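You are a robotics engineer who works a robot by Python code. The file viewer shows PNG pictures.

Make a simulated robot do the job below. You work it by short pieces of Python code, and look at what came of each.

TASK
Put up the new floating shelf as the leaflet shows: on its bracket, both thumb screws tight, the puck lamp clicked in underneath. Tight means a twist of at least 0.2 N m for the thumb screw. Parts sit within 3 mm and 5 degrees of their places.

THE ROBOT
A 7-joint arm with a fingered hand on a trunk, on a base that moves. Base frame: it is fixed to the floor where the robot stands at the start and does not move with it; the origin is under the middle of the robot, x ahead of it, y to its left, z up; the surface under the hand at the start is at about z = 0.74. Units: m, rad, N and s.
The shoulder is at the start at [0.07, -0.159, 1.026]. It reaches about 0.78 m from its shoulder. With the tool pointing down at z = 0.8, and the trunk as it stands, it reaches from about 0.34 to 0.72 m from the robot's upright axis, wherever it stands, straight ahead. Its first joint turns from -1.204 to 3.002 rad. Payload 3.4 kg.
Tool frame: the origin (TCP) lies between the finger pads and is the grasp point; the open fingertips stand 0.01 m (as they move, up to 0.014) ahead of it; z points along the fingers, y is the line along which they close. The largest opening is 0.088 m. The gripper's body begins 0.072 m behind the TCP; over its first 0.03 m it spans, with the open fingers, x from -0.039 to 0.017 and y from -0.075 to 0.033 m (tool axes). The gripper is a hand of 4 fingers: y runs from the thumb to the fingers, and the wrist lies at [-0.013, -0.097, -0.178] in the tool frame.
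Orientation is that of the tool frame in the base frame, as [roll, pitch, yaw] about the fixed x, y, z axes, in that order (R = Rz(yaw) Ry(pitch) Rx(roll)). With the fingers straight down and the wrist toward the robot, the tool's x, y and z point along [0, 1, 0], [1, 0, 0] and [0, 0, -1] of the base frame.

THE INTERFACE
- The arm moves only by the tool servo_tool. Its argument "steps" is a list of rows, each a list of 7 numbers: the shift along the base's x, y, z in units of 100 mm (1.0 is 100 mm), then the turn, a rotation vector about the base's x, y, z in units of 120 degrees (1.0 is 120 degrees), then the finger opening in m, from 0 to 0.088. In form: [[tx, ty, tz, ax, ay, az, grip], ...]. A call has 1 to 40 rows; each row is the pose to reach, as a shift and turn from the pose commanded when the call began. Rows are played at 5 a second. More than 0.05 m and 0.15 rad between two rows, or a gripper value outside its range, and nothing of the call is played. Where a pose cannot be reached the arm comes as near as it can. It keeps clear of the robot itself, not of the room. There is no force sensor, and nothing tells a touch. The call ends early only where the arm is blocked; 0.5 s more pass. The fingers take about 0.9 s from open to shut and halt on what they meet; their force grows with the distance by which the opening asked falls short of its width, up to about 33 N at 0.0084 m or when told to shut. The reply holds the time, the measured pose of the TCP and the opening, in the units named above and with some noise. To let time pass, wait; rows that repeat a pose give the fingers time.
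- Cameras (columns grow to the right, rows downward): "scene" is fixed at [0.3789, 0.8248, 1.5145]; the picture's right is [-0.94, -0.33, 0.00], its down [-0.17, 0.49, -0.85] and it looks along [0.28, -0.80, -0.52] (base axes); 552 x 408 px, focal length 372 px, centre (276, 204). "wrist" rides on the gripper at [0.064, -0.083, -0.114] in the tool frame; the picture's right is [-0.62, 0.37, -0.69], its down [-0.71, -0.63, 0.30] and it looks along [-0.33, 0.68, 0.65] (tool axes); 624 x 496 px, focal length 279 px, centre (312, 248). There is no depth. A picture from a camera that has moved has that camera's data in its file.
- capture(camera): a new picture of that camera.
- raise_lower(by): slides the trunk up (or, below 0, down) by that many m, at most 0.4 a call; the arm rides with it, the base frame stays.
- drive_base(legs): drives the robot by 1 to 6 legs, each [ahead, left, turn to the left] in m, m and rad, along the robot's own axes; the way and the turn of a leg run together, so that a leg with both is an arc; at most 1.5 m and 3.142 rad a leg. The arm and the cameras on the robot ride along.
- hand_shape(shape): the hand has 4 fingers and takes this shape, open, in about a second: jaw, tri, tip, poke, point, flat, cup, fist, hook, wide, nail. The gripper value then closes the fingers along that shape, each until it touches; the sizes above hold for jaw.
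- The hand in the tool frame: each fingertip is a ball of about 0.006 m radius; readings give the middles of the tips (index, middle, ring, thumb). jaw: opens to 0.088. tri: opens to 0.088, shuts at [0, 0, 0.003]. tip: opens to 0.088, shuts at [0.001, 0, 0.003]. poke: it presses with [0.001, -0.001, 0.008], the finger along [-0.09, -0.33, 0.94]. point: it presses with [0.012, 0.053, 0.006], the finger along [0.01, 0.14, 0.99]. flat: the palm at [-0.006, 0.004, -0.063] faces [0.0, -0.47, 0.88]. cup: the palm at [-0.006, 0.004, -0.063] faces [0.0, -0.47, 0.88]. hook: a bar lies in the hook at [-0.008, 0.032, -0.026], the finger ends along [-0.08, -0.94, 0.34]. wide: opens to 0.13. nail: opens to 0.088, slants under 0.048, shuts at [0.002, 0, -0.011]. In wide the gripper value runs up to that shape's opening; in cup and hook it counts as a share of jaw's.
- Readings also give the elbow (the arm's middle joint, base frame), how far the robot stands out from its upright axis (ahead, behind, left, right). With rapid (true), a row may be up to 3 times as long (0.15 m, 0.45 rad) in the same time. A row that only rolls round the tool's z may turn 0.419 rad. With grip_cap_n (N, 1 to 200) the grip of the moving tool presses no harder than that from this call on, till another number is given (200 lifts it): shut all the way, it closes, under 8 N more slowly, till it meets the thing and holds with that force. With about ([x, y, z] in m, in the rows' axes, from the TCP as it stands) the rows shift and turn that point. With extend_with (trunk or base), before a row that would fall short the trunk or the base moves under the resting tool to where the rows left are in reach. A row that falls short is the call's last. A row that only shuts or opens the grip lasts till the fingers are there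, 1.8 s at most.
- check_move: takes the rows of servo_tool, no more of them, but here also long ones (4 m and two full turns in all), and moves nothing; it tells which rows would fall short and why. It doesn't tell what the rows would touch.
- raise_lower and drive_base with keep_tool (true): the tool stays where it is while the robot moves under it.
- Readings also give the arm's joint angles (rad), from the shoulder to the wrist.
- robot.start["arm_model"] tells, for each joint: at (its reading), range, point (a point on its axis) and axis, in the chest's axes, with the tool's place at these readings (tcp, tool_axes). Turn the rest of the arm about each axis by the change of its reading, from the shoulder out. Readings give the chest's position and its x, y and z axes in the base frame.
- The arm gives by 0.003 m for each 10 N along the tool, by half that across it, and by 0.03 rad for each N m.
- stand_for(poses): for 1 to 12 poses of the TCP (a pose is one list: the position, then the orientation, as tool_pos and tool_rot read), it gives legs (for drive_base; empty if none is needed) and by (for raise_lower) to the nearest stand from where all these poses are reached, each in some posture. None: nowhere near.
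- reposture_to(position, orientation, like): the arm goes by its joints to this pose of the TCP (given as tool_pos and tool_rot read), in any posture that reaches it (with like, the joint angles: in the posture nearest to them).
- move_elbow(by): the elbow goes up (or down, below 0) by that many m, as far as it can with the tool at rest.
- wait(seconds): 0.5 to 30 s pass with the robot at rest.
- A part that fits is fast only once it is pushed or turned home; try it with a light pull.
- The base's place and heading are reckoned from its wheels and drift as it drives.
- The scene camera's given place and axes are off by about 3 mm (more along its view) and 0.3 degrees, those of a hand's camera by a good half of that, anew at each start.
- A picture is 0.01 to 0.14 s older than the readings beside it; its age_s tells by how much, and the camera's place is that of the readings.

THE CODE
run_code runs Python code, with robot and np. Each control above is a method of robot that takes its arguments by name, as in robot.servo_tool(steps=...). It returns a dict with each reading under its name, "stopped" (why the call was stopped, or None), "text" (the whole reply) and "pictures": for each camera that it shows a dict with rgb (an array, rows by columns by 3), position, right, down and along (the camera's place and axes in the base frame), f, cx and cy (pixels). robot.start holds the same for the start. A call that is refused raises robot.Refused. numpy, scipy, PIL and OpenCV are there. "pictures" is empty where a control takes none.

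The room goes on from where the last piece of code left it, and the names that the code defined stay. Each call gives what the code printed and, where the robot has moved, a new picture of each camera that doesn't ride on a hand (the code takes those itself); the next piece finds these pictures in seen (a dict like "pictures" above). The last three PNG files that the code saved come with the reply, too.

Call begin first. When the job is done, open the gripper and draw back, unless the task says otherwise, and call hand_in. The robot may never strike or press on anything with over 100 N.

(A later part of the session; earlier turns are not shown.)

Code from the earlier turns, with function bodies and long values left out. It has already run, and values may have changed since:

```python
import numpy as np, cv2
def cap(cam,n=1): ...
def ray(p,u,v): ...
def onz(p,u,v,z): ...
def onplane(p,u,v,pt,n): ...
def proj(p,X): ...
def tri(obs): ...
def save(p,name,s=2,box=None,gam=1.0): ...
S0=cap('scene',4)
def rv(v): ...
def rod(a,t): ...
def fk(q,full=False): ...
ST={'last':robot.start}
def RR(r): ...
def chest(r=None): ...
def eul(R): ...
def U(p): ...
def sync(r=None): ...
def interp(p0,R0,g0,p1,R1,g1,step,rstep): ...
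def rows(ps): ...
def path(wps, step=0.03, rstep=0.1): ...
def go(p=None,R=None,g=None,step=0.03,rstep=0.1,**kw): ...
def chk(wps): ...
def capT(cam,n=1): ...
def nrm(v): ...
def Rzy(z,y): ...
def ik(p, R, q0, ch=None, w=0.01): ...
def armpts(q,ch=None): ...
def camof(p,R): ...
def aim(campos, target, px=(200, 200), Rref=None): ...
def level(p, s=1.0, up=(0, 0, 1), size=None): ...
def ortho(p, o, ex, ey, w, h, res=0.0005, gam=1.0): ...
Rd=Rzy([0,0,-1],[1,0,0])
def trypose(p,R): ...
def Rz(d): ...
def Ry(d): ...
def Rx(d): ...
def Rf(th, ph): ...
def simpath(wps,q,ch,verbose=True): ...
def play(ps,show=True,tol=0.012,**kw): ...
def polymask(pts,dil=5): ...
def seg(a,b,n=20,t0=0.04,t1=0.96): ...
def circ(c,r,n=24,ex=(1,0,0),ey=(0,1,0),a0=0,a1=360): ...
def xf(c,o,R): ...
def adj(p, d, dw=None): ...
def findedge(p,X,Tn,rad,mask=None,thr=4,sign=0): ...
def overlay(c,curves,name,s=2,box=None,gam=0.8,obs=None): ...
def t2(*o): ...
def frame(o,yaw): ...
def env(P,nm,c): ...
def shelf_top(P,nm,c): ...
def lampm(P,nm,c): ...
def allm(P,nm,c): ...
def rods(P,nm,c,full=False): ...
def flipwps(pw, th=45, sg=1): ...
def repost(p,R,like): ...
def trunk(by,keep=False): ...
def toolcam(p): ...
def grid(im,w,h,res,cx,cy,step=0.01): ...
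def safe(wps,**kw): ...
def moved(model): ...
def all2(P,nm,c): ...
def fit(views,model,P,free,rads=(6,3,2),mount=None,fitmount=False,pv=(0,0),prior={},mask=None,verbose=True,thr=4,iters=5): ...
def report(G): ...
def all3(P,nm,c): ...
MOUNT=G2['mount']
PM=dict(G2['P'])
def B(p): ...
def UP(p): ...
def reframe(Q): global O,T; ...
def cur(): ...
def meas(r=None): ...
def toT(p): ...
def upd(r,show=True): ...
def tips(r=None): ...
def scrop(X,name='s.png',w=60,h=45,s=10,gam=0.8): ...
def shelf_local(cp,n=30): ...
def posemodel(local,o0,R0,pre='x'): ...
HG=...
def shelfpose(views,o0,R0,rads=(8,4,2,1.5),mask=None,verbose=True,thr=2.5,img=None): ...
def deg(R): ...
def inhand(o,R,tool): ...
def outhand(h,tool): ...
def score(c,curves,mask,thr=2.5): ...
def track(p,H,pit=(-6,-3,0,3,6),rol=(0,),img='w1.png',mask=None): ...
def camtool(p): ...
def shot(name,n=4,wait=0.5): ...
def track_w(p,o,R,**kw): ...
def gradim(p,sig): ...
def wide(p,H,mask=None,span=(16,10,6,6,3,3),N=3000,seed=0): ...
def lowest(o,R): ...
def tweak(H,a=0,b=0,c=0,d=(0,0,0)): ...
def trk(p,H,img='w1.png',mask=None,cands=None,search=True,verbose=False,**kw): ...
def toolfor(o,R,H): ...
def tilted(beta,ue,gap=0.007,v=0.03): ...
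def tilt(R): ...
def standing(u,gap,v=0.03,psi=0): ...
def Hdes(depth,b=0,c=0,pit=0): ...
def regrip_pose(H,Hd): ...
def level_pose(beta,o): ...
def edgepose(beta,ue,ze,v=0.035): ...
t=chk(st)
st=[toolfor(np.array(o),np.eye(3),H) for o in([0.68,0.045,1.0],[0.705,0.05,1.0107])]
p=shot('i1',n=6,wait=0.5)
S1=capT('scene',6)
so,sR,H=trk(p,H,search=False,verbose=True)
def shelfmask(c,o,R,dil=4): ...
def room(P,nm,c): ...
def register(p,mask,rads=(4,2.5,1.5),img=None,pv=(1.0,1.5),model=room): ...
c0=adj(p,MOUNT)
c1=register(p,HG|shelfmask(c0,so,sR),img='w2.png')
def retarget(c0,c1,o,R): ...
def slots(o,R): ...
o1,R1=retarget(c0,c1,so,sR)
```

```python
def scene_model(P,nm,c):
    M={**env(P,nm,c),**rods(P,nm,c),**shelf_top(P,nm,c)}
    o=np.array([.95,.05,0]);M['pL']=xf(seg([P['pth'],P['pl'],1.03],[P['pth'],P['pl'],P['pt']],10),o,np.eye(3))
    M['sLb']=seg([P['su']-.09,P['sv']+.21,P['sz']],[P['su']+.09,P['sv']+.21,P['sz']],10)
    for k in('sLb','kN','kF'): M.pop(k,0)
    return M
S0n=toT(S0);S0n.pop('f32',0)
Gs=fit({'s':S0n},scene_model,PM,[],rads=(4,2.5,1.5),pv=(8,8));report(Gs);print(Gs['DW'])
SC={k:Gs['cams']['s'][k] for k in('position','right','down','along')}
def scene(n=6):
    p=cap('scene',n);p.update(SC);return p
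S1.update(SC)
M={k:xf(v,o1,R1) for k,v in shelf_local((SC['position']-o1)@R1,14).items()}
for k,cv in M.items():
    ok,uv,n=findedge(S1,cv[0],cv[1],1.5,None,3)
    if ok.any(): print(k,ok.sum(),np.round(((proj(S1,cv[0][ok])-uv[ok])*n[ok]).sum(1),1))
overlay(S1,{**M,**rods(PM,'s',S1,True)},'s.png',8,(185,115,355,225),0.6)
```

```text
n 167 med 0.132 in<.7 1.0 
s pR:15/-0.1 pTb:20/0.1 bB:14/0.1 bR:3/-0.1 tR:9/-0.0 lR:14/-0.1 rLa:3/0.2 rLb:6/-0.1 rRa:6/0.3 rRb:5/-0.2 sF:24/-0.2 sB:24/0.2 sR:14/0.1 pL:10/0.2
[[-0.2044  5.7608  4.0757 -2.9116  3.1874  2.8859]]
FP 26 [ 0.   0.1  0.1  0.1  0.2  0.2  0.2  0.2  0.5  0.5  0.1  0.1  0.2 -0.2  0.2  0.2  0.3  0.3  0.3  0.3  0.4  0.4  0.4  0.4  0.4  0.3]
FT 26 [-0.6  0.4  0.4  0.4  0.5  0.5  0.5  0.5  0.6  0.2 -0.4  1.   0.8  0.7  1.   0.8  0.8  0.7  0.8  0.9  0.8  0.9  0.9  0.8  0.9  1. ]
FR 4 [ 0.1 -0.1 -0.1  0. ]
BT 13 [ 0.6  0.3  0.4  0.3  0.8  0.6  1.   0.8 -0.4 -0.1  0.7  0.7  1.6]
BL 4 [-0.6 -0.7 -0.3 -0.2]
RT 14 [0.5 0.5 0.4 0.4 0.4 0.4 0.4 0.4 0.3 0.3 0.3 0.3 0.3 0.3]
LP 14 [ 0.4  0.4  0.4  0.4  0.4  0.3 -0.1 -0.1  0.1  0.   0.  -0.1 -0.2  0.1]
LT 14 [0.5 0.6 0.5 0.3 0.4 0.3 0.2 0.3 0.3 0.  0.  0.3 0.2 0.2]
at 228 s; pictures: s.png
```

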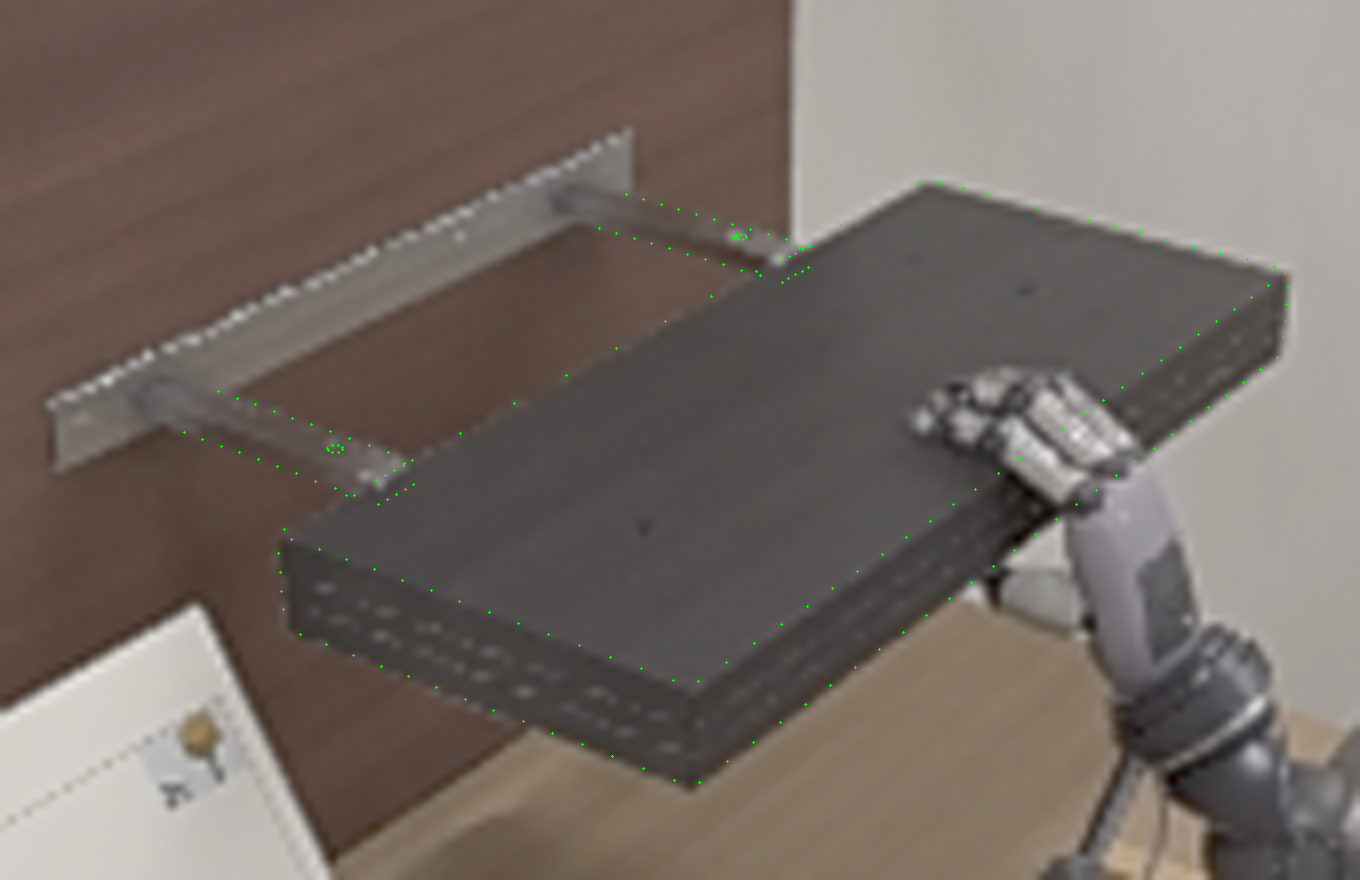

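```python
def shift_to(o_now,R_now,o_des,R_des):
    D=R_des@R_now.T;p,R=cur();return o_des+D@(p-o_now),D@R
def measure(name,H,n=4,img='w1.png',search=False):
    p=shot(name,n=n);so,sR,H=trk(p,H,search=search,img=img,cands=[(0,0,0),(-1.5,0,0)])
    c0=adj(p,MOUNT)
    try:
        c1=register(p,HG|shelfmask(c0,so,sR),model=room2,rads=(3,2,1.5));o1,R1=retarget(c0,c1,so,sR)
    except Exception as e: print('no register',e);o1,R1=so,sR
    print('slots by readings',slots(so,sR),'by picture',slots(o1,R1),deg(R1));return o1,R1,H
def room2(P,nm,c):
    M=room(P,nm,c);h=P['bh']/2;z=P['bz']
    M['bB']=seg([.95-P['bt'],-0.05,z-h],[.95-P['bt'],0.15,z-h],14);return M
safe([shift_to(o1,R1,np.array([0.720,0.0497,1.0112]),np.eye(3))],step=0.004,rstep=0.01)
o1,R1,H=measure('i2',H)
```

```text
t 229.6 stop None pos [0.671  0.0537 1.0121] err [ 1.1  1.  -1.4] rerr [ 0.2  0.3 -0. ] open 0.024 q [ 1.86  0.79  0.87  1.72 -0.98  1.5  -0.7 ]
score 65 shelf [0.7195 0.0508 1.0088] tilt [-0.14 -0.04  0.19] | in hand [ -4.7 -12.9  45.1] [12.14 -2.85  2.89] | TCP in shelf [43.   2.8  2.9]
n 42 med 0.1 in<.7 0.93 
g bB:14/0.0 bT:14/0.0 bR:2/-0.2 rLb:3/-0.1 rRa:3/0.9 rRb:6/-0.2
DW [ 0.56 -0.63  1.49  0.09 -1.61  0.27]
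slots by readings [array([-5.9,  1.1, -2.2]), array([-5. ,  1.1, -1.6])] by picture [array([-5.5,  0.5, -0.4]), array([-4.6,  0.5,  0.3])] [-0.14 -0.13  0.2 ]
at 230 s; pictures: scene, w1.png
```

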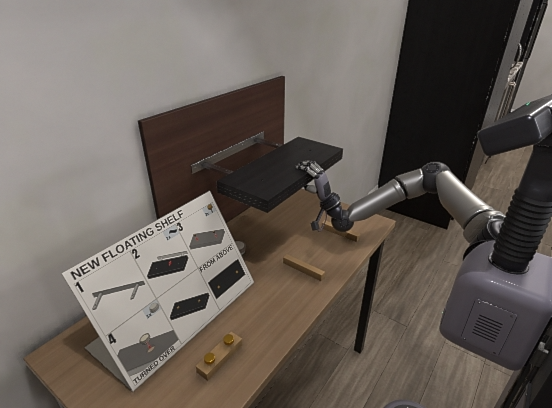

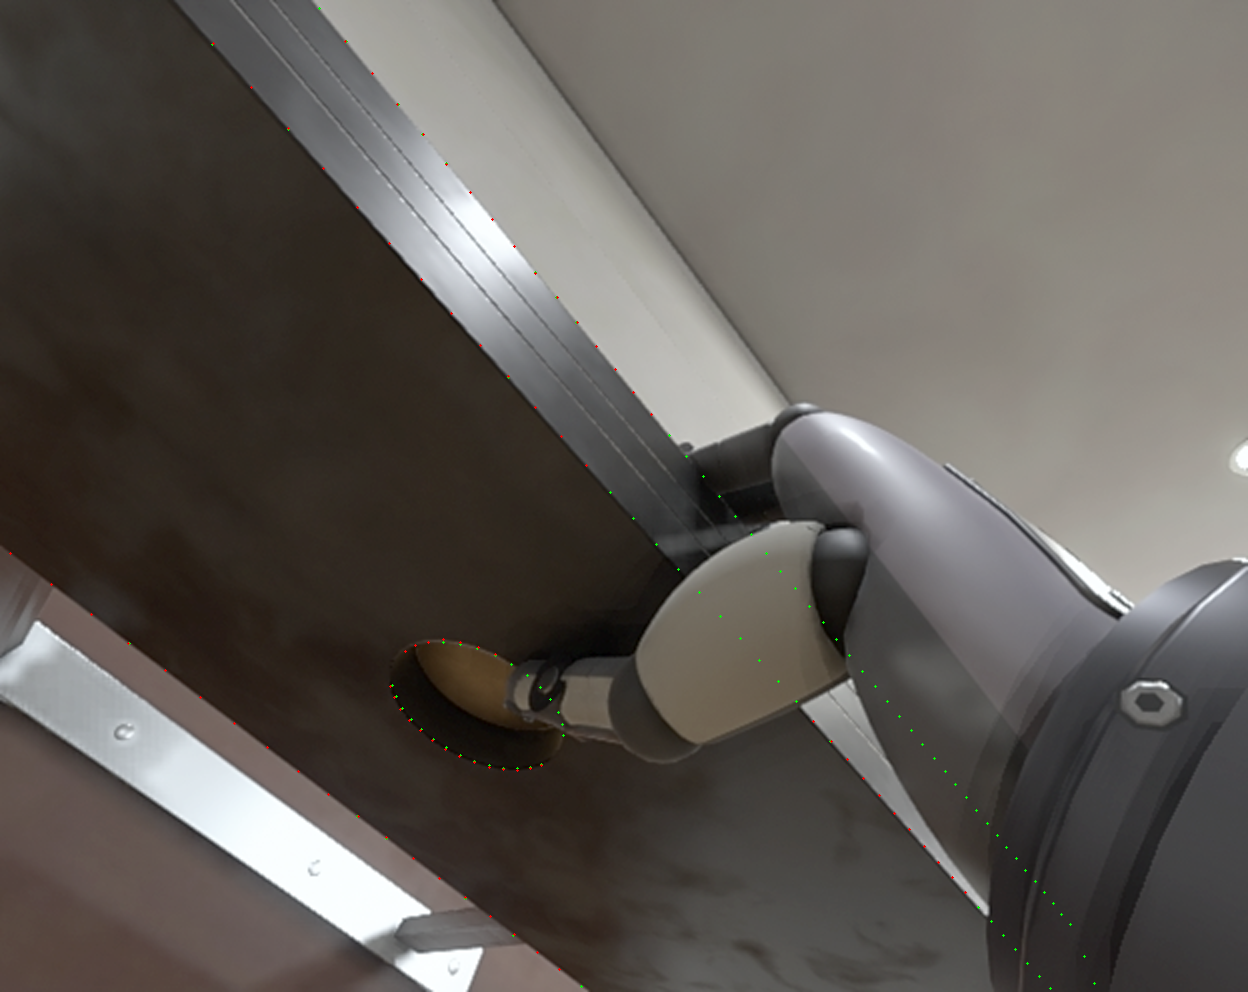

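```python
safe([(cur()[0]+[0.015,0,0.0005],)],step=0.003)
o1,R1,H=measure('i3',H)
```

```text
t 232.0 stop None pos [0.6851 0.052  1.0124] err [ 0.2 -0.7 -1.6] rerr [0.2 0.4 0.2] open 0.024 q [ 1.84  0.76  0.88  1.64 -0.97  1.48 -0.66]
score 64 shelf [0.7339 0.0502 1.0097] tilt [-0.03 -0.05 -0.09] | in hand [ -4.9 -12.8  45.3] [12.19 -3.04  3.  ] | TCP in shelf [42.9  2.8  2.7]
n 38 med 0.105 in<.7 0.95 
g bB:14/0.0 bT:14/-0.0 bR:2/-0.3 rLb:2/-0.0 rRa:2/1.0 rRb:4/-0.3
DW [ 0.89 -0.93  0.84  0.84 -0.92  0.22]
slots by readings [array([ 9.1,  0. , -1. ]), array([ 8.7,  0. , -0.9])] by picture [array([ 9.9, -1. ,  0.1]), array([ 9.5, -0.9,  0. ])] [ 0.02 -0.1  -0.08]
at 233 s; pictures: scene, w1.png
```

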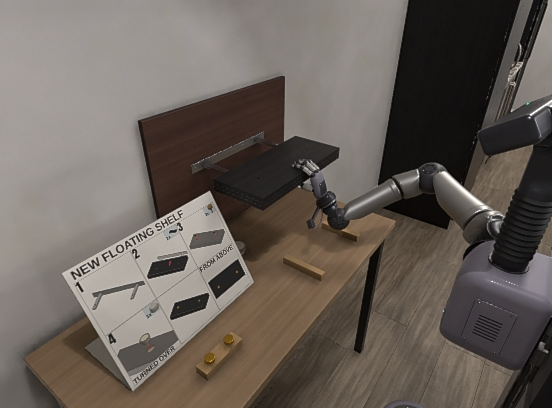

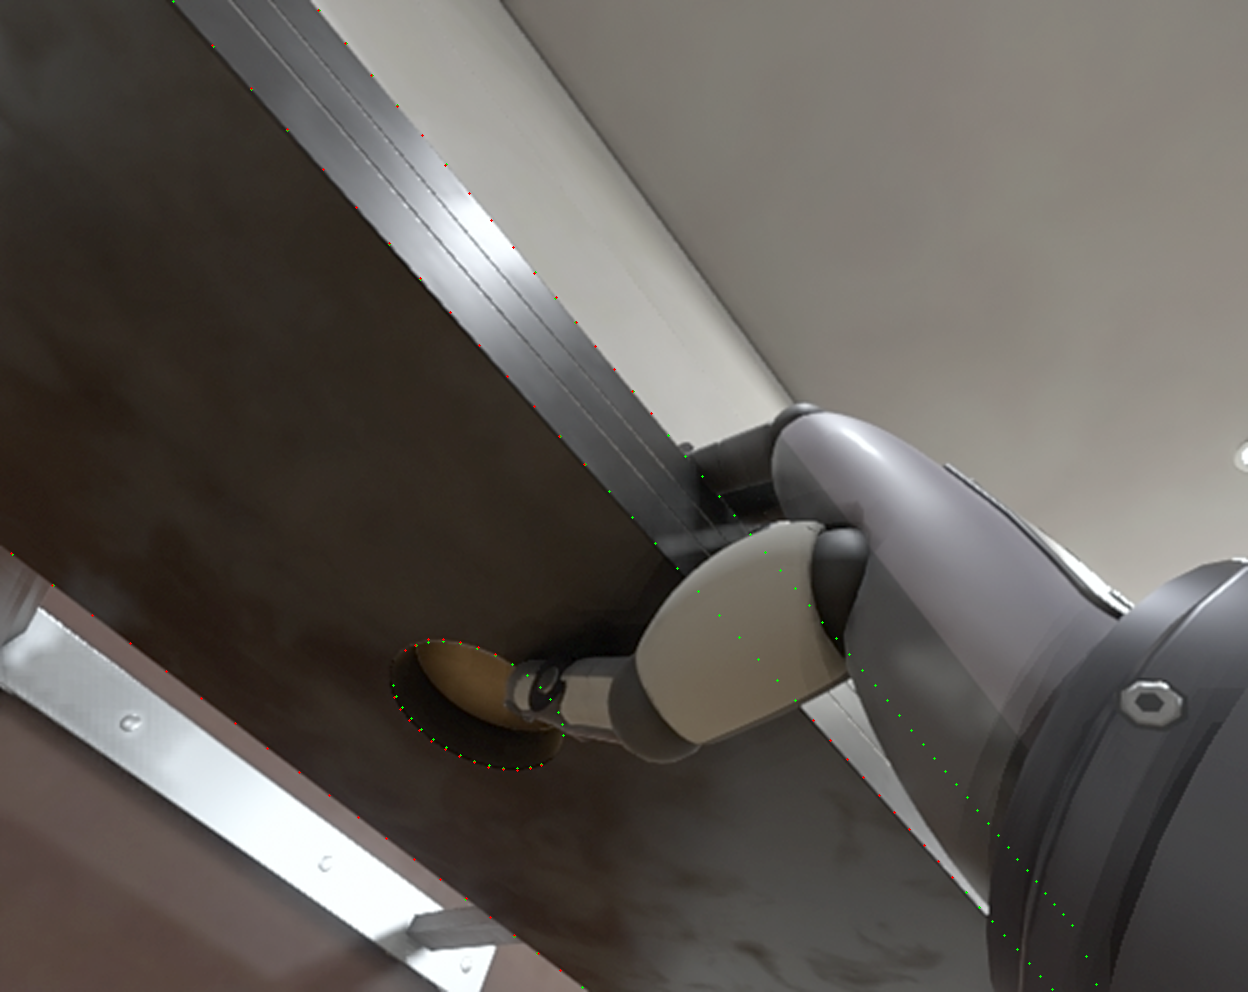

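```python
for i in range(2):
    safe([(cur()[0]+[0.045,0.0003,0.0],)],step=0.006)
    o1,R1,H=measure('i4',H)
    if ST['last'] and abs((meas()[0]-cur()[0])[0])>0.005: break
```

```text
t 234.6 stop None pos [0.7312 0.0525 1.0131] err [ 1.3 -0.4 -0.9] rerr [0.1 0.2 0. ] open 0.0236 q [ 1.79  0.64  0.9   1.4  -0.94  1.42 -0.55]
score 63 shelf [0.7793 0.0499 1.0091] tilt [ 0.14  0.06 -0.31] | in hand [ -4.8 -12.9  45.3] [12.32 -3.22  3.21] | TCP in shelf [42.8  2.7  2.7]
n 3 med 0.145 in<.7 1.0 
g bB:2/0.0 bR:1/0.0
DW [-0.32 -0.26  0.4  -0.01 -0.35 -0.31]
slots by readings [array([55. , -0.6, -1.4]), array([53.6, -0.6, -2. ])] by picture [array([54.7, -0.9, -0.9]), array([53.2, -0.9, -1.5])] [ 0.14  0.04 -0.33]
t 237.1 stop None pos [0.7775 0.0513 1.0138] err [ 2.6 -2.  -0.2] rerr [0.1 0.1 0.1] open 0.0236 q [ 1.71  0.49  0.91  1.08 -0.92  1.34 -0.41]
score 61 shelf [0.8244 0.0515 1.0103] tilt [-0.08 -0.21 -0.4 ] | in hand [ -4.1 -13.   45.1] [12.28 -3.36  3.06] | TCP in shelf [43.   1.8  2.9]
n 13 med 0.09 in<.7 0.92 
g bB:13/-0.0
DW [-0.09 -0.    0.27 -0.4  -0.18 -0.14]
slots by readings [array([100.3,   0.9,  -0.3]), array([98.5,  0.9,  0.1])] by picture [array([100.3,   0.9,   0. ]), array([98.4,  0.9,  0.5])] [-0.1  -0.22 -0.41]
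at 238 s; pictures: scene, w1.png
```

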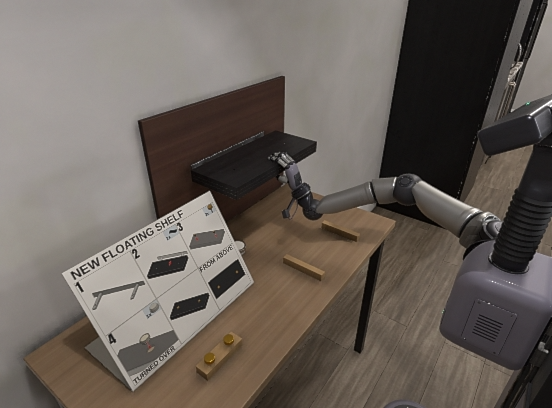

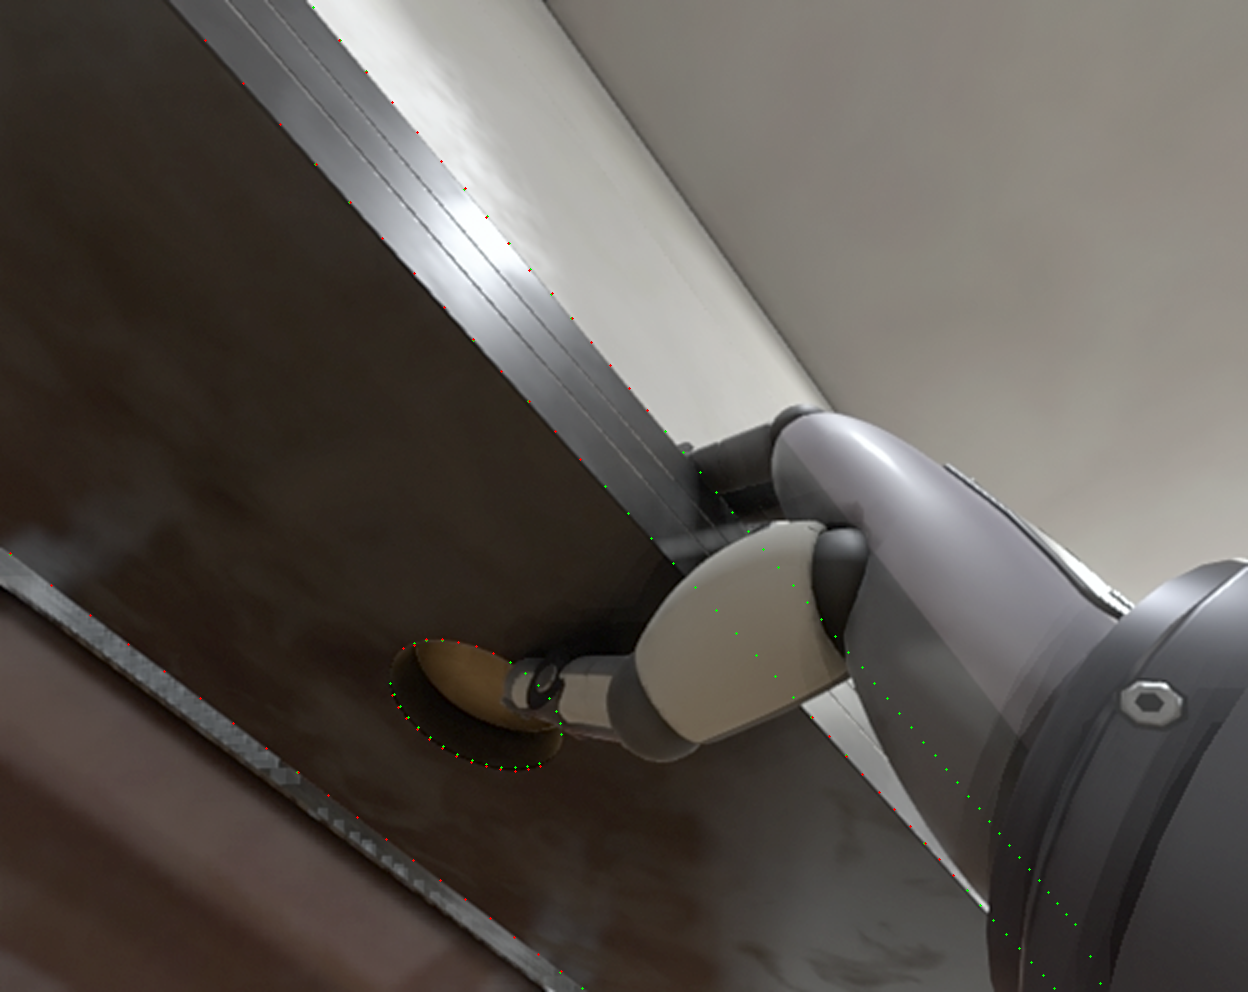

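```python
safe([shift_to(o1,R1,np.array([0.852,0.0503,1.0105]),np.eye(3))],step=0.005)
o1,R1,H=measure('i5',H)
safe([(cur()[0]+[0.008,0,0],)],step=0.002)
o1,R1,H=measure('i6',H)
```

```text
t 240.0 stop None pos [0.8038 0.051  1.0136] err [ 1.2 -0.7 -0.4] rerr [ 0.3 -0.2  0.3] open 0.0236 q [ 1.65  0.38  0.91  0.82 -0.92  1.26 -0.28]
score 60 shelf [0.851  0.0502 1.0104] tilt [0.4  0.4  0.12] | in hand [ -3.8 -14.1  44.5] [12.8  -3.45  3.14] | TCP in shelf [43.4  1.5  3.7]
no register need at least one array to concatenate
slots by readings [array([125.7,   0.4,  -0.1]), array([126.2,   0.4,  -1.9])] by picture [array([125.7,   0.4,  -0.1]), array([126.2,   0.4,  -1.9])] [0.4  0.4  0.12]
t 241.9 stop None pos [0.8084 0.0522 1.0137] err [-2.1  0.6 -0.3] rerr [ 0.3 -0.1  0.2] open 0.024 q [ 1.63  0.35  0.91  0.76 -0.92  1.24 -0.26]
score 52 shelf [0.8549 0.0512 1.0108] tilt [ 0.49  0.41 -0.3 ] | in hand [ -4.  -13.9  43.8] [12.66 -3.89  3.33] | TCP in shelf [44.   1.4  3.8]
no register need at least one array to concatenate
slots by readings [array([130.6,   0.7,   0.6]), array([129.2,   0.7,  -1.7])] by picture [array([130.6,   0.7,   0.6]), array([129.2,   0.7,  -1.7])] [ 0.49  0.41 -0.3 ]
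at 242 s; pictures: scene, w1.png
```

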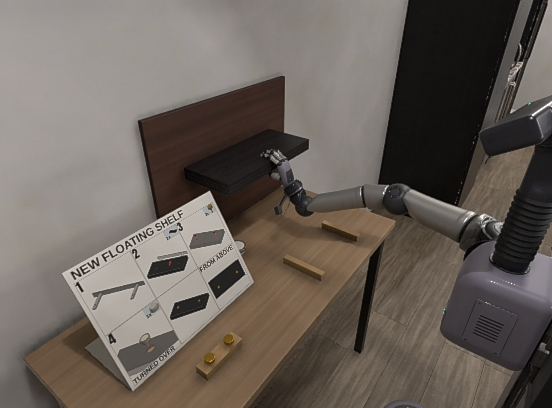

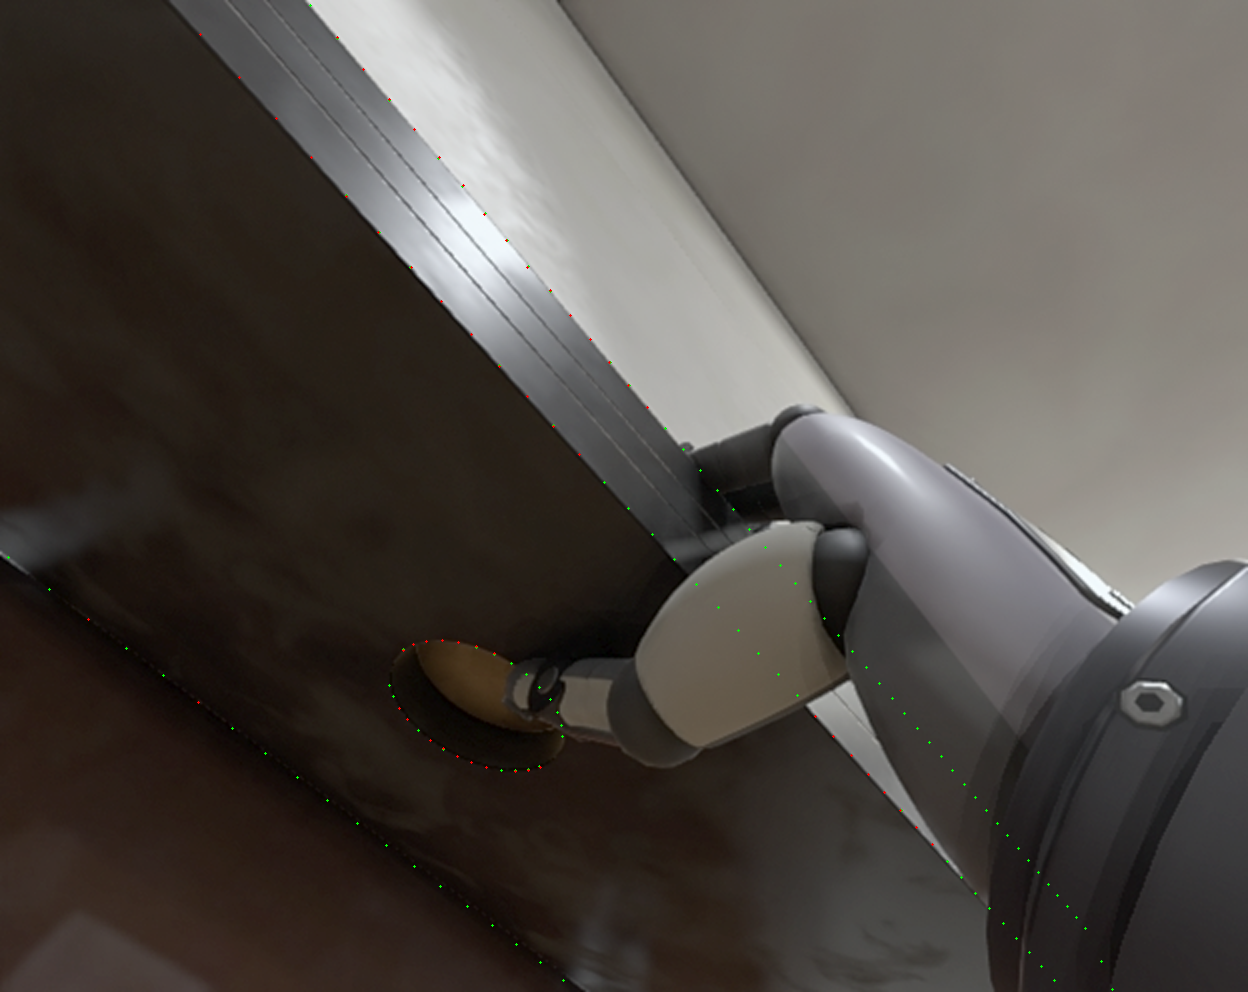

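```python
safe([(cur()[0]+[0.003,0,0],)],step=0.0015)
o1,R1,H=measure('i7',H)
safe([(cur()[0]+[-0.004,0,0],)],step=0.002)
play(path([(None,None,0.075)]))
safe([(cur()[0]+[-0.015,0,0.002],),(cur()[0]+[-0.10,0,0.004],)],step=0.012)
p=shot('i8');save(p,'w1.png',gam=0.7)
S=scene();overlay(S,{k:xf(v,np.array([.855,.05,1.0103]),np.eye(3)) for k,v in shelf_local(SC['position']-[.855,.05,1.0103],14).items()},'s.png',8,(175,115,330,215),0.6);
```

```text
t 243.5 stop None pos [0.8078 0.0513 1.0145] err [-5.7 -0.3  0.5] rerr [0.1 0.1 0.4] open 0.0241 q [ 1.62  0.34  0.91  0.73 -0.92  1.24 -0.24]
score 56 shelf [0.8549 0.0511 1.0084] tilt [ 0.4   0.29 -0.15] | in hand [ -4.3 -14.2  43.3] [12.6  -3.89  3.37] | TCP in shelf [44.5  1.8  4.2]
no register need at least one array to concatenate
slots by readings [array([130.2,   0.8,  -1.8]), array([129.6,   0.8,  -3.6])] by picture [array([130.2,   0.8,  -1.8]), array([129.6,   0.8,  -3.6])] [ 0.4   0.29 -0.15]
t 244.7 stop None pos [0.8074 0.0513 1.0145] err [-2.1 -0.4  0.5] rerr [0.1 0.2 0.2] open 0.0241 q [ 1.63  0.35  0.91  0.76 -0.92  1.24 -0.26]
t 247.2 stop None pos [0.8115 0.0517 1.0154] err [1.9 0.  1.4] rerr [ 0.1  0.3 -0.2] open 0.075 q [ 1.62  0.34  0.91  0.72 -0.92  1.23 -0.25]
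t 249.7 stop None pos [0.7097 0.0508 1.0178] err [ 0.1 -0.9 -0.2] rerr [ 0.1  0.3 -0.2] open 0.075 q [ 1.81  0.7   0.91  1.51 -0.96  1.43 -0.6 ]
at 250 s; pictures: scene, w1.png, s.png
```

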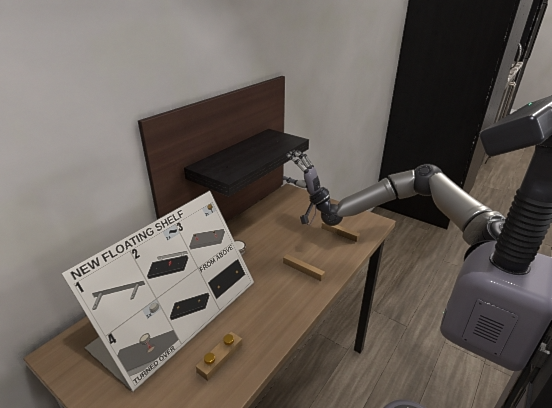

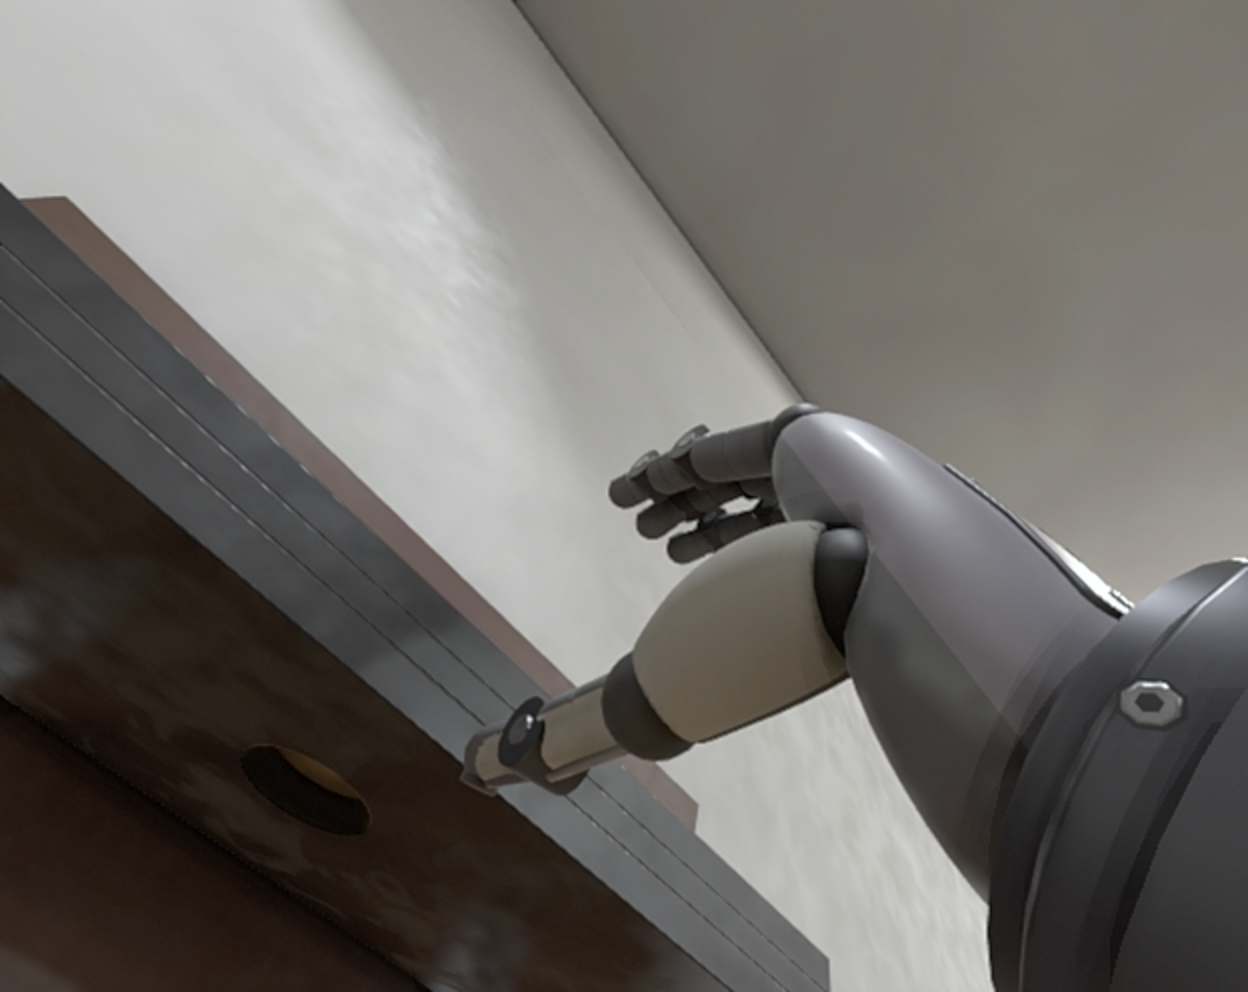

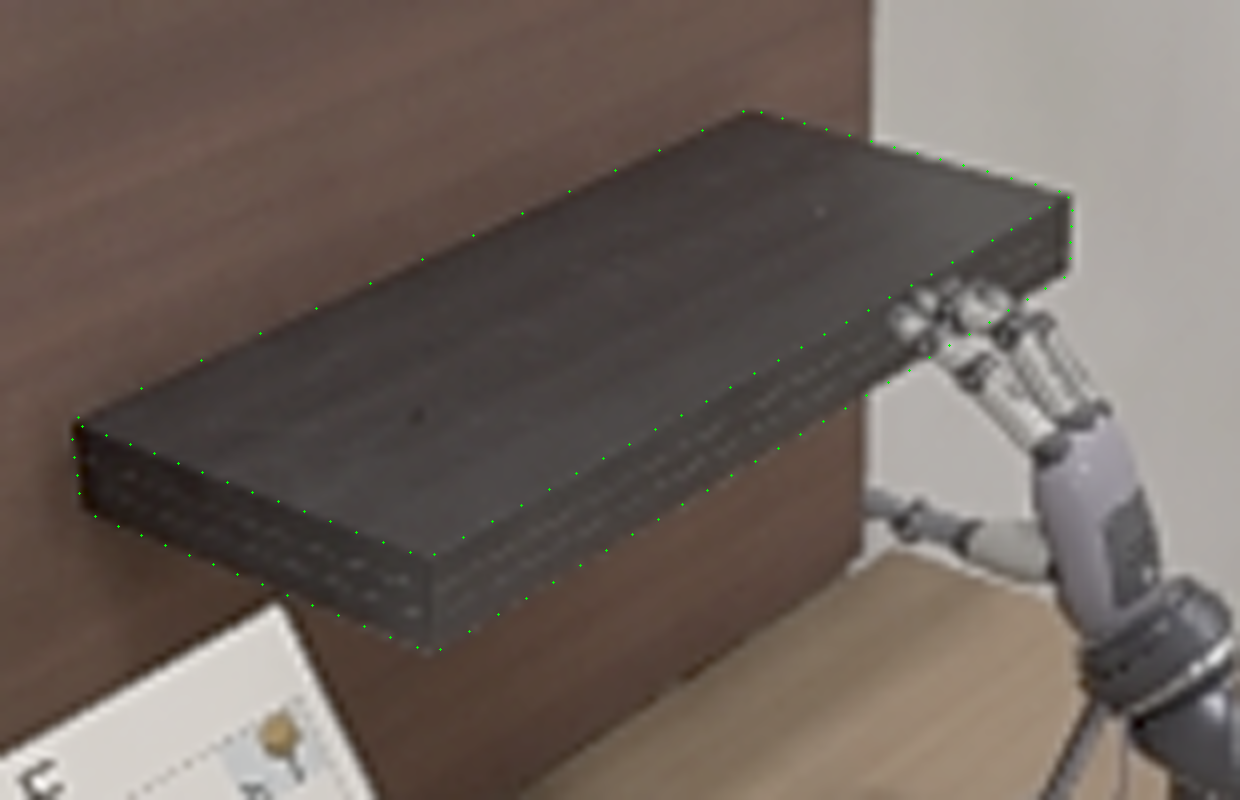

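```python
safe([([0.62,0.05,1.02],Rf(10,0)),([0.57,0.03,1.03],Rf(50,0))])
trunk(0.20)
q,e1,e2=ik([0.50,0.0,1.16],Rd,np.array([2.5,0.9,0.9,2.0,-1.5,-1.2,1.0]));print(q,e1,e2)
repost([0.50,0.0,1.16],Rd,q)
print(ST['last']['text'])
qn=np.array(ST['last']['joint angles'])
for chp in [(0.25,0.22,1.2),(0.27,0.20,1.2),(0.28,0.25,1.2)]:
    print(chp);ch=(np.array(chp),np.eye(3))
    simpath([([0.72,0.1,1.12],Rd)]+[([0.845,v,1.04],Rz(a)@Rd) for v in(-0.08,0.18) for a in(0,70,-70,0)]+[([0.65,0.3,1.1],Rz(30)@Rd),([0.56,0.50,0.79],Rz(30)@Rd),([0.56,0.565,0.79],Rz(30)@Rd)],qn,ch)
```

```text
t 253.6 stop None pos [0.5711 0.0307 1.0311] err [1.1 0.7 1.1] rerr [ 0.1 -0.  -0.1] open 0.075 q [ 2.58  1.17  0.94  2.24  0.77  1.   -1.77]
t 256.5 stop None pos [0.5711 0.0286 1.2288] err [ 1.1 -1.4 -1.2] rerr [ 0.1 -0.  -0.1] open 0.075 q [ 2.58  1.18  0.94  2.25  0.76  1.   -1.77]
chest [0.0366 0.1935 1.1779]
[ 2.6414  1.1507  0.9133  2.0792 -1.5529 -1.2623  0.8777] 7.216024207541755e-06 2.9227867712096064e-05
t 259.8 stop None pos [ 0.5013 -0.0005  1.1605] err [ 1.3 -0.5  0.5] rerr [-0.1 -0.1 -0.1] open 0.075 q [ 2.7   1.15  0.85  2.09 -1.54 -1.24  0.87]
time: 259.8
tool_pos: [0.4769, -0.1478, 1.1605]
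tool_rot: [3.139, 0.001, 1.277]
opening: 0.075
shape: jaw
fingertips: [[0.005, 0.0441, 0.0031], [-0.0089, 0.0441, 0.0029], [-0.0229, 0.0442, 0.0003], [-0.0007, -0.0441, 0.004]]
joint angles: [2.702, 1.147, 0.848, 2.089, -1.541, -1.244, 0.874]
elbow: [0.1155, -0.255, 1.2947]
trunk travel left (down, up): [-0.802, 0.038]
robot x, y, heading: [0.0902, 0.1781, -0.279]
stands out: [0.522, 0.247, 0.239, 0.48]
chest position: [0.0907, 0.1747, 1.1784]
chest axes: [[0.9606, -0.2781, -0.0003], [0.2781, 0.9606, 0.0014], [-0.0001, -0.0015, 1.0]]
(0.25, 0.22, 1.2)
[ 0.84 -0.08  1.04] [ 2.16  1.01  0.79  1.51 -1.55 -0.74  0.5 ] 0.0 el [ 0.47 -0.16  1.28] wr [ 0.75 -0.09  1.22]
[ 0.84 -0.08  1.04] [ 1.71  0.78  1.29  0.69 -0.73 -1.4  -1.4 ] 0.0 el [ 0.54 -0.12  1.22] wr [ 0.82 -0.18  1.22]
[ 0.84 -0.08  1.04] [ 2.05  0.67  0.83  1.34 -1.74 -1.4   1.84] 0.0 el [ 0.53 -0.09  1.29] wr [0.8  0.01 1.22]
[ 0.84 -0.08  1.04] [ 2.09  1.04  0.9   1.51 -1.6  -0.79  0.5 ] 0.0 el [ 0.47 -0.17  1.26] wr [ 0.75 -0.09  1.22]
[0.84 0.18 1.04] [ 2.03  0.47  1.    1.59 -1.8  -0.93  1.25] 0.0 el [ 0.56 -0.04  1.3 ] wr [0.75 0.17 1.22]
[0.84 0.18 1.04] [ 1.67  0.57  1.46  1.2  -1.06 -1.03 -0.72] 0.0 el [ 0.57 -0.06  1.22] wr [0.82 0.08 1.22]
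[0.84 0.18 1.04] [ 1.86  0.08  1.1   1.06 -1.64 -1.68  2.11] 0.0 el [0.59 0.07 1.27] wr [0.8  0.27 1.22]
[0.84 0.18 1.04] [ 1.95  0.51  1.11  1.59 -1.86 -1.    1.22] 0.0 el [ 0.56 -0.05  1.28] wr [0.75 0.17 1.22]
[0.65 0.3  1.1 ] [ 2.15  0.49  1.31  2.17 -1.76 -1.05  1.27] 0.0 el [ 0.54 -0.05  1.34] wr [0.57 0.24 1.28]
[0.56 0.5  0.79] [ 1.18 -0.35  1.06  1.41 -2.61 -1.15  1.69] 0.0 el [0.55 0.18 1.09] wr [0.48 0.44 0.97]
[0.56 0.56 0.79] [ 0.88 -0.35  1.35  1.23 -2.81 -1.13  1.36] 0.038 el [0.51 0.18 1.03] wr [0.49 0.47 0.97]
(0.27, 0.2, 1.2)
[ 0.84 -0.08  1.04] [ 2.23  1.04  0.75  1.65 -1.64 -0.76  0.64] 0.0 el [ 0.48 -0.19  1.28] wr [ 0.75 -0.09  1.22]
[ 0.84 -0.08  1.04] [ 1.79  0.91  1.23  0.99 -0.74 -1.28 -1.29] 0.0 el [ 0.53 -0.16  1.23] wr [ 0.82 -0.18  1.22]
[ 0.84 -0.08  1.04] [ 2.08  0.7   0.85  1.47 -1.77 -1.45  1.92] 0.0 el [ 0.55 -0.12  1.3 ] wr [0.8  0.01 1.22]
[ 0.84 -0.08  1.04] [ 2.14  1.08  0.87  1.65 -1.69 -0.82  0.63] 0.0 el [ 0.48 -0.19  1.27] wr [ 0.75 -0.09  1.22]
[0.84 0.18 1.04] [ 2.04  0.45  1.02  1.67 -1.83 -0.97  1.34] 0.0 el [ 0.58 -0.06  1.31] wr [0.75 0.17 1.22]
[0.84 0.18 1.04] [ 1.69  0.59  1.43  1.33 -1.1  -0.97 -0.61] 0.0 el [ 0.59 -0.09  1.23] wr [0.82 0.08 1.22]
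[0.84 0.18 1.04] [ 1.87  0.07  1.13  1.14 -1.64 -1.72  2.19] 0.0 el [0.61 0.05 1.27] wr [0.8  0.27 1.22]
[0.84 0.18 1.04] [ 1.95  0.49  1.13  1.67 -1.89 -1.05  1.31] 0.0 el [ 0.58 -0.07  1.29] wr [0.75 0.17 1.22]
[0.65 0.3  1.1 ] [ 2.14  0.42  1.36  2.18 -1.77 -1.1   1.36] 0.0 el [ 0.57 -0.05  1.34] wr [0.57 0.24 1.28]
[0.56 0.5  0.79] [ 0.96 -0.35  1.21  1.35 -2.78 -1.26  1.53] 0.0001 el [0.54 0.16 1.05] wr [0.48 0.44 0.97]
[0.56 0.56 0.79] [ 0.86 -0.35  1.35  1.25 -2.81 -1.11  1.36] 0.0607 el [0.53 0.16 1.03] wr [0.5  0.45 0.97]
(0.28, 0.25, 1.2)
[ 0.84 -0.08  1.04] [ 2.27  1.14  0.72  1.6  -1.57 -0.76  0.45] 0.0 el [ 0.47 -0.15  1.27] wr [ 0.75 -0.09  1.22]
[ 0.84 -0.08  1.04] [ 1.8   0.93  1.17  0.85 -0.68 -1.37 -1.42] 0.0 el [ 0.54 -0.12  1.23] wr [ 0.82 -0.18  1.22]
[ 0.84 -0.08  1.04] [ 2.12  0.82  0.8   1.49 -1.81 -1.41  1.84] 0.0 el [ 0.54 -0.1   1.29] wr [0.8  0.01 1.22]
[ 0.84 -0.08  1.04] [ 2.18  1.18  0.84  1.6  -1.62 -0.81  0.45] 0.0 el [ 0.46 -0.16  1.26] wr [ 0.75 -0.09  1.22]
[0.84 0.18 1.04] [ 2.09  0.61  0.97  1.77 -1.86 -0.94  1.29] 0.0 el [ 0.57 -0.05  1.31] wr [0.75 0.17 1.22]
[0.84 0.18 1.04] [ 1.73  0.73  1.38  1.4  -1.04 -0.98 -0.7 ] 0.0 el [ 0.58 -0.07  1.23] wr [0.82 0.08 1.22]
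[0.84 0.18 1.04] [ 1.92  0.25  1.11  1.35 -1.66 -1.69  2.22] 0.0 el [0.61 0.05 1.28] wr [0.8  0.27 1.22]
[0.84 0.18 1.04] [ 2.    0.65  1.09  1.77 -1.91 -1.02  1.26] 0.0 el [ 0.57 -0.06  1.29] wr [0.75 0.17 1.22]
[0.65 0.3  1.1 ] [ 2.19  0.62  1.31  2.33 -1.76 -1.07  1.31] 0.0 el [ 0.55 -0.05  1.34] wr [0.57 0.24 1.28]
[0.56 0.5  0.79] [ 1.3  -0.35  0.95  1.6  -2.59 -1.19  1.9 ] 0.0 el [0.59 0.21 1.12] wr [0.48 0.44 0.97]
[0.56 0.56 0.79] [ 0.9  -0.35  1.26  1.34 -2.81 -1.25  1.48] 0.0131 el [0.54 0.21 1.04] wr [0.49 0.49 0.97]
at 260 s; pictures: scene
```

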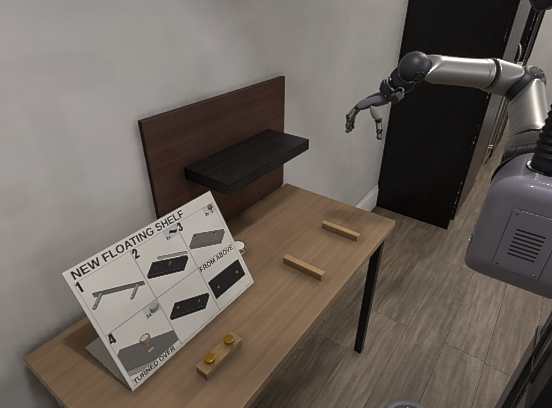

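```python
r=robot.drive_base(legs=[[0.193,0.027,0],[0,0,0.336]]);sync(r);upd(r);print(UP(r['chest position']),r['robot x, y, heading'])
V={}
go(g=0.088)
for i,w in enumerate([([0.76,0.16,1.10],Rz(10)@Rd),([0.83,0.16,1.075],Rd),([0.74,-0.10,1.11],Rd),([0.83,-0.10,1.075],Rd),([0.70,0.0,1.12],Rz(45)@Rd)]):
    safe([w]);shot('k%d'%i)
save(V['k1'],'w1.png',gam=0.7);save(V['k3'],'w2.png',gam=0.7)
```

```text
t 262.5 stop None pos [0.7293 0.1917 1.1601] err [0. 0. 0.] rerr [0. 0. 0.] open 0.075 q [ 2.7   1.15  0.85  2.09 -1.54 -1.24  0.87]
[0.2295 0.2256 1.1785] [0.2805, 0.1513, 0.052]
t 267.6 stop None pos [0.7294 0.1919 1.16  ] err [ 0.1  0.2 -0.1] rerr [-0.   0.1 -0. ] open 0.0805 q [ 2.7   1.15  0.85  2.09 -1.54 -1.24  0.87]
t 268.8 stop None pos [0.7643 0.161  1.1011] err [4.3 1.  1.1] rerr [0.2 0.3 0. ] open 0.0805 q [ 2.63  1.2   0.72  2.08 -1.74 -1.18  1.01]
t 270.9 stop None pos [0.8335 0.1589 1.0773] err [ 3.5 -1.1  2.3] rerr [-0.2 -0.1 -0.1] open 0.0805 q [ 2.43  1.01  0.73  1.82 -1.77 -1.08  1.14]
t 274.2 stop None pos [ 0.7382 -0.0996  1.1075] err [-1.8  0.4 -2.5] rerr [-0.2 -0.2  0. ] open 0.0805 q [ 2.65  1.95  1.15  1.92 -1.93 -1.63  0.27]
t 276.4 stop None pos [ 0.8287 -0.103   1.0727] err [-1.3 -3.  -2.3] rerr [-0.2 -0.1 -0.1] open 0.0805 q [ 2.58  1.68  0.88  1.58 -1.83 -1.26  0.26]
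t 280.0 stop None pos [ 0.7025 -0.0017  1.1205] err [ 2.5 -1.7  0.5] rerr [-0.  -0.1 -0.2] open 0.0805 q [ 2.67  1.89  1.11  1.98 -1.45 -1.61 -0.22]
at 281 s; pictures: scene, w1.png, w2.png
```

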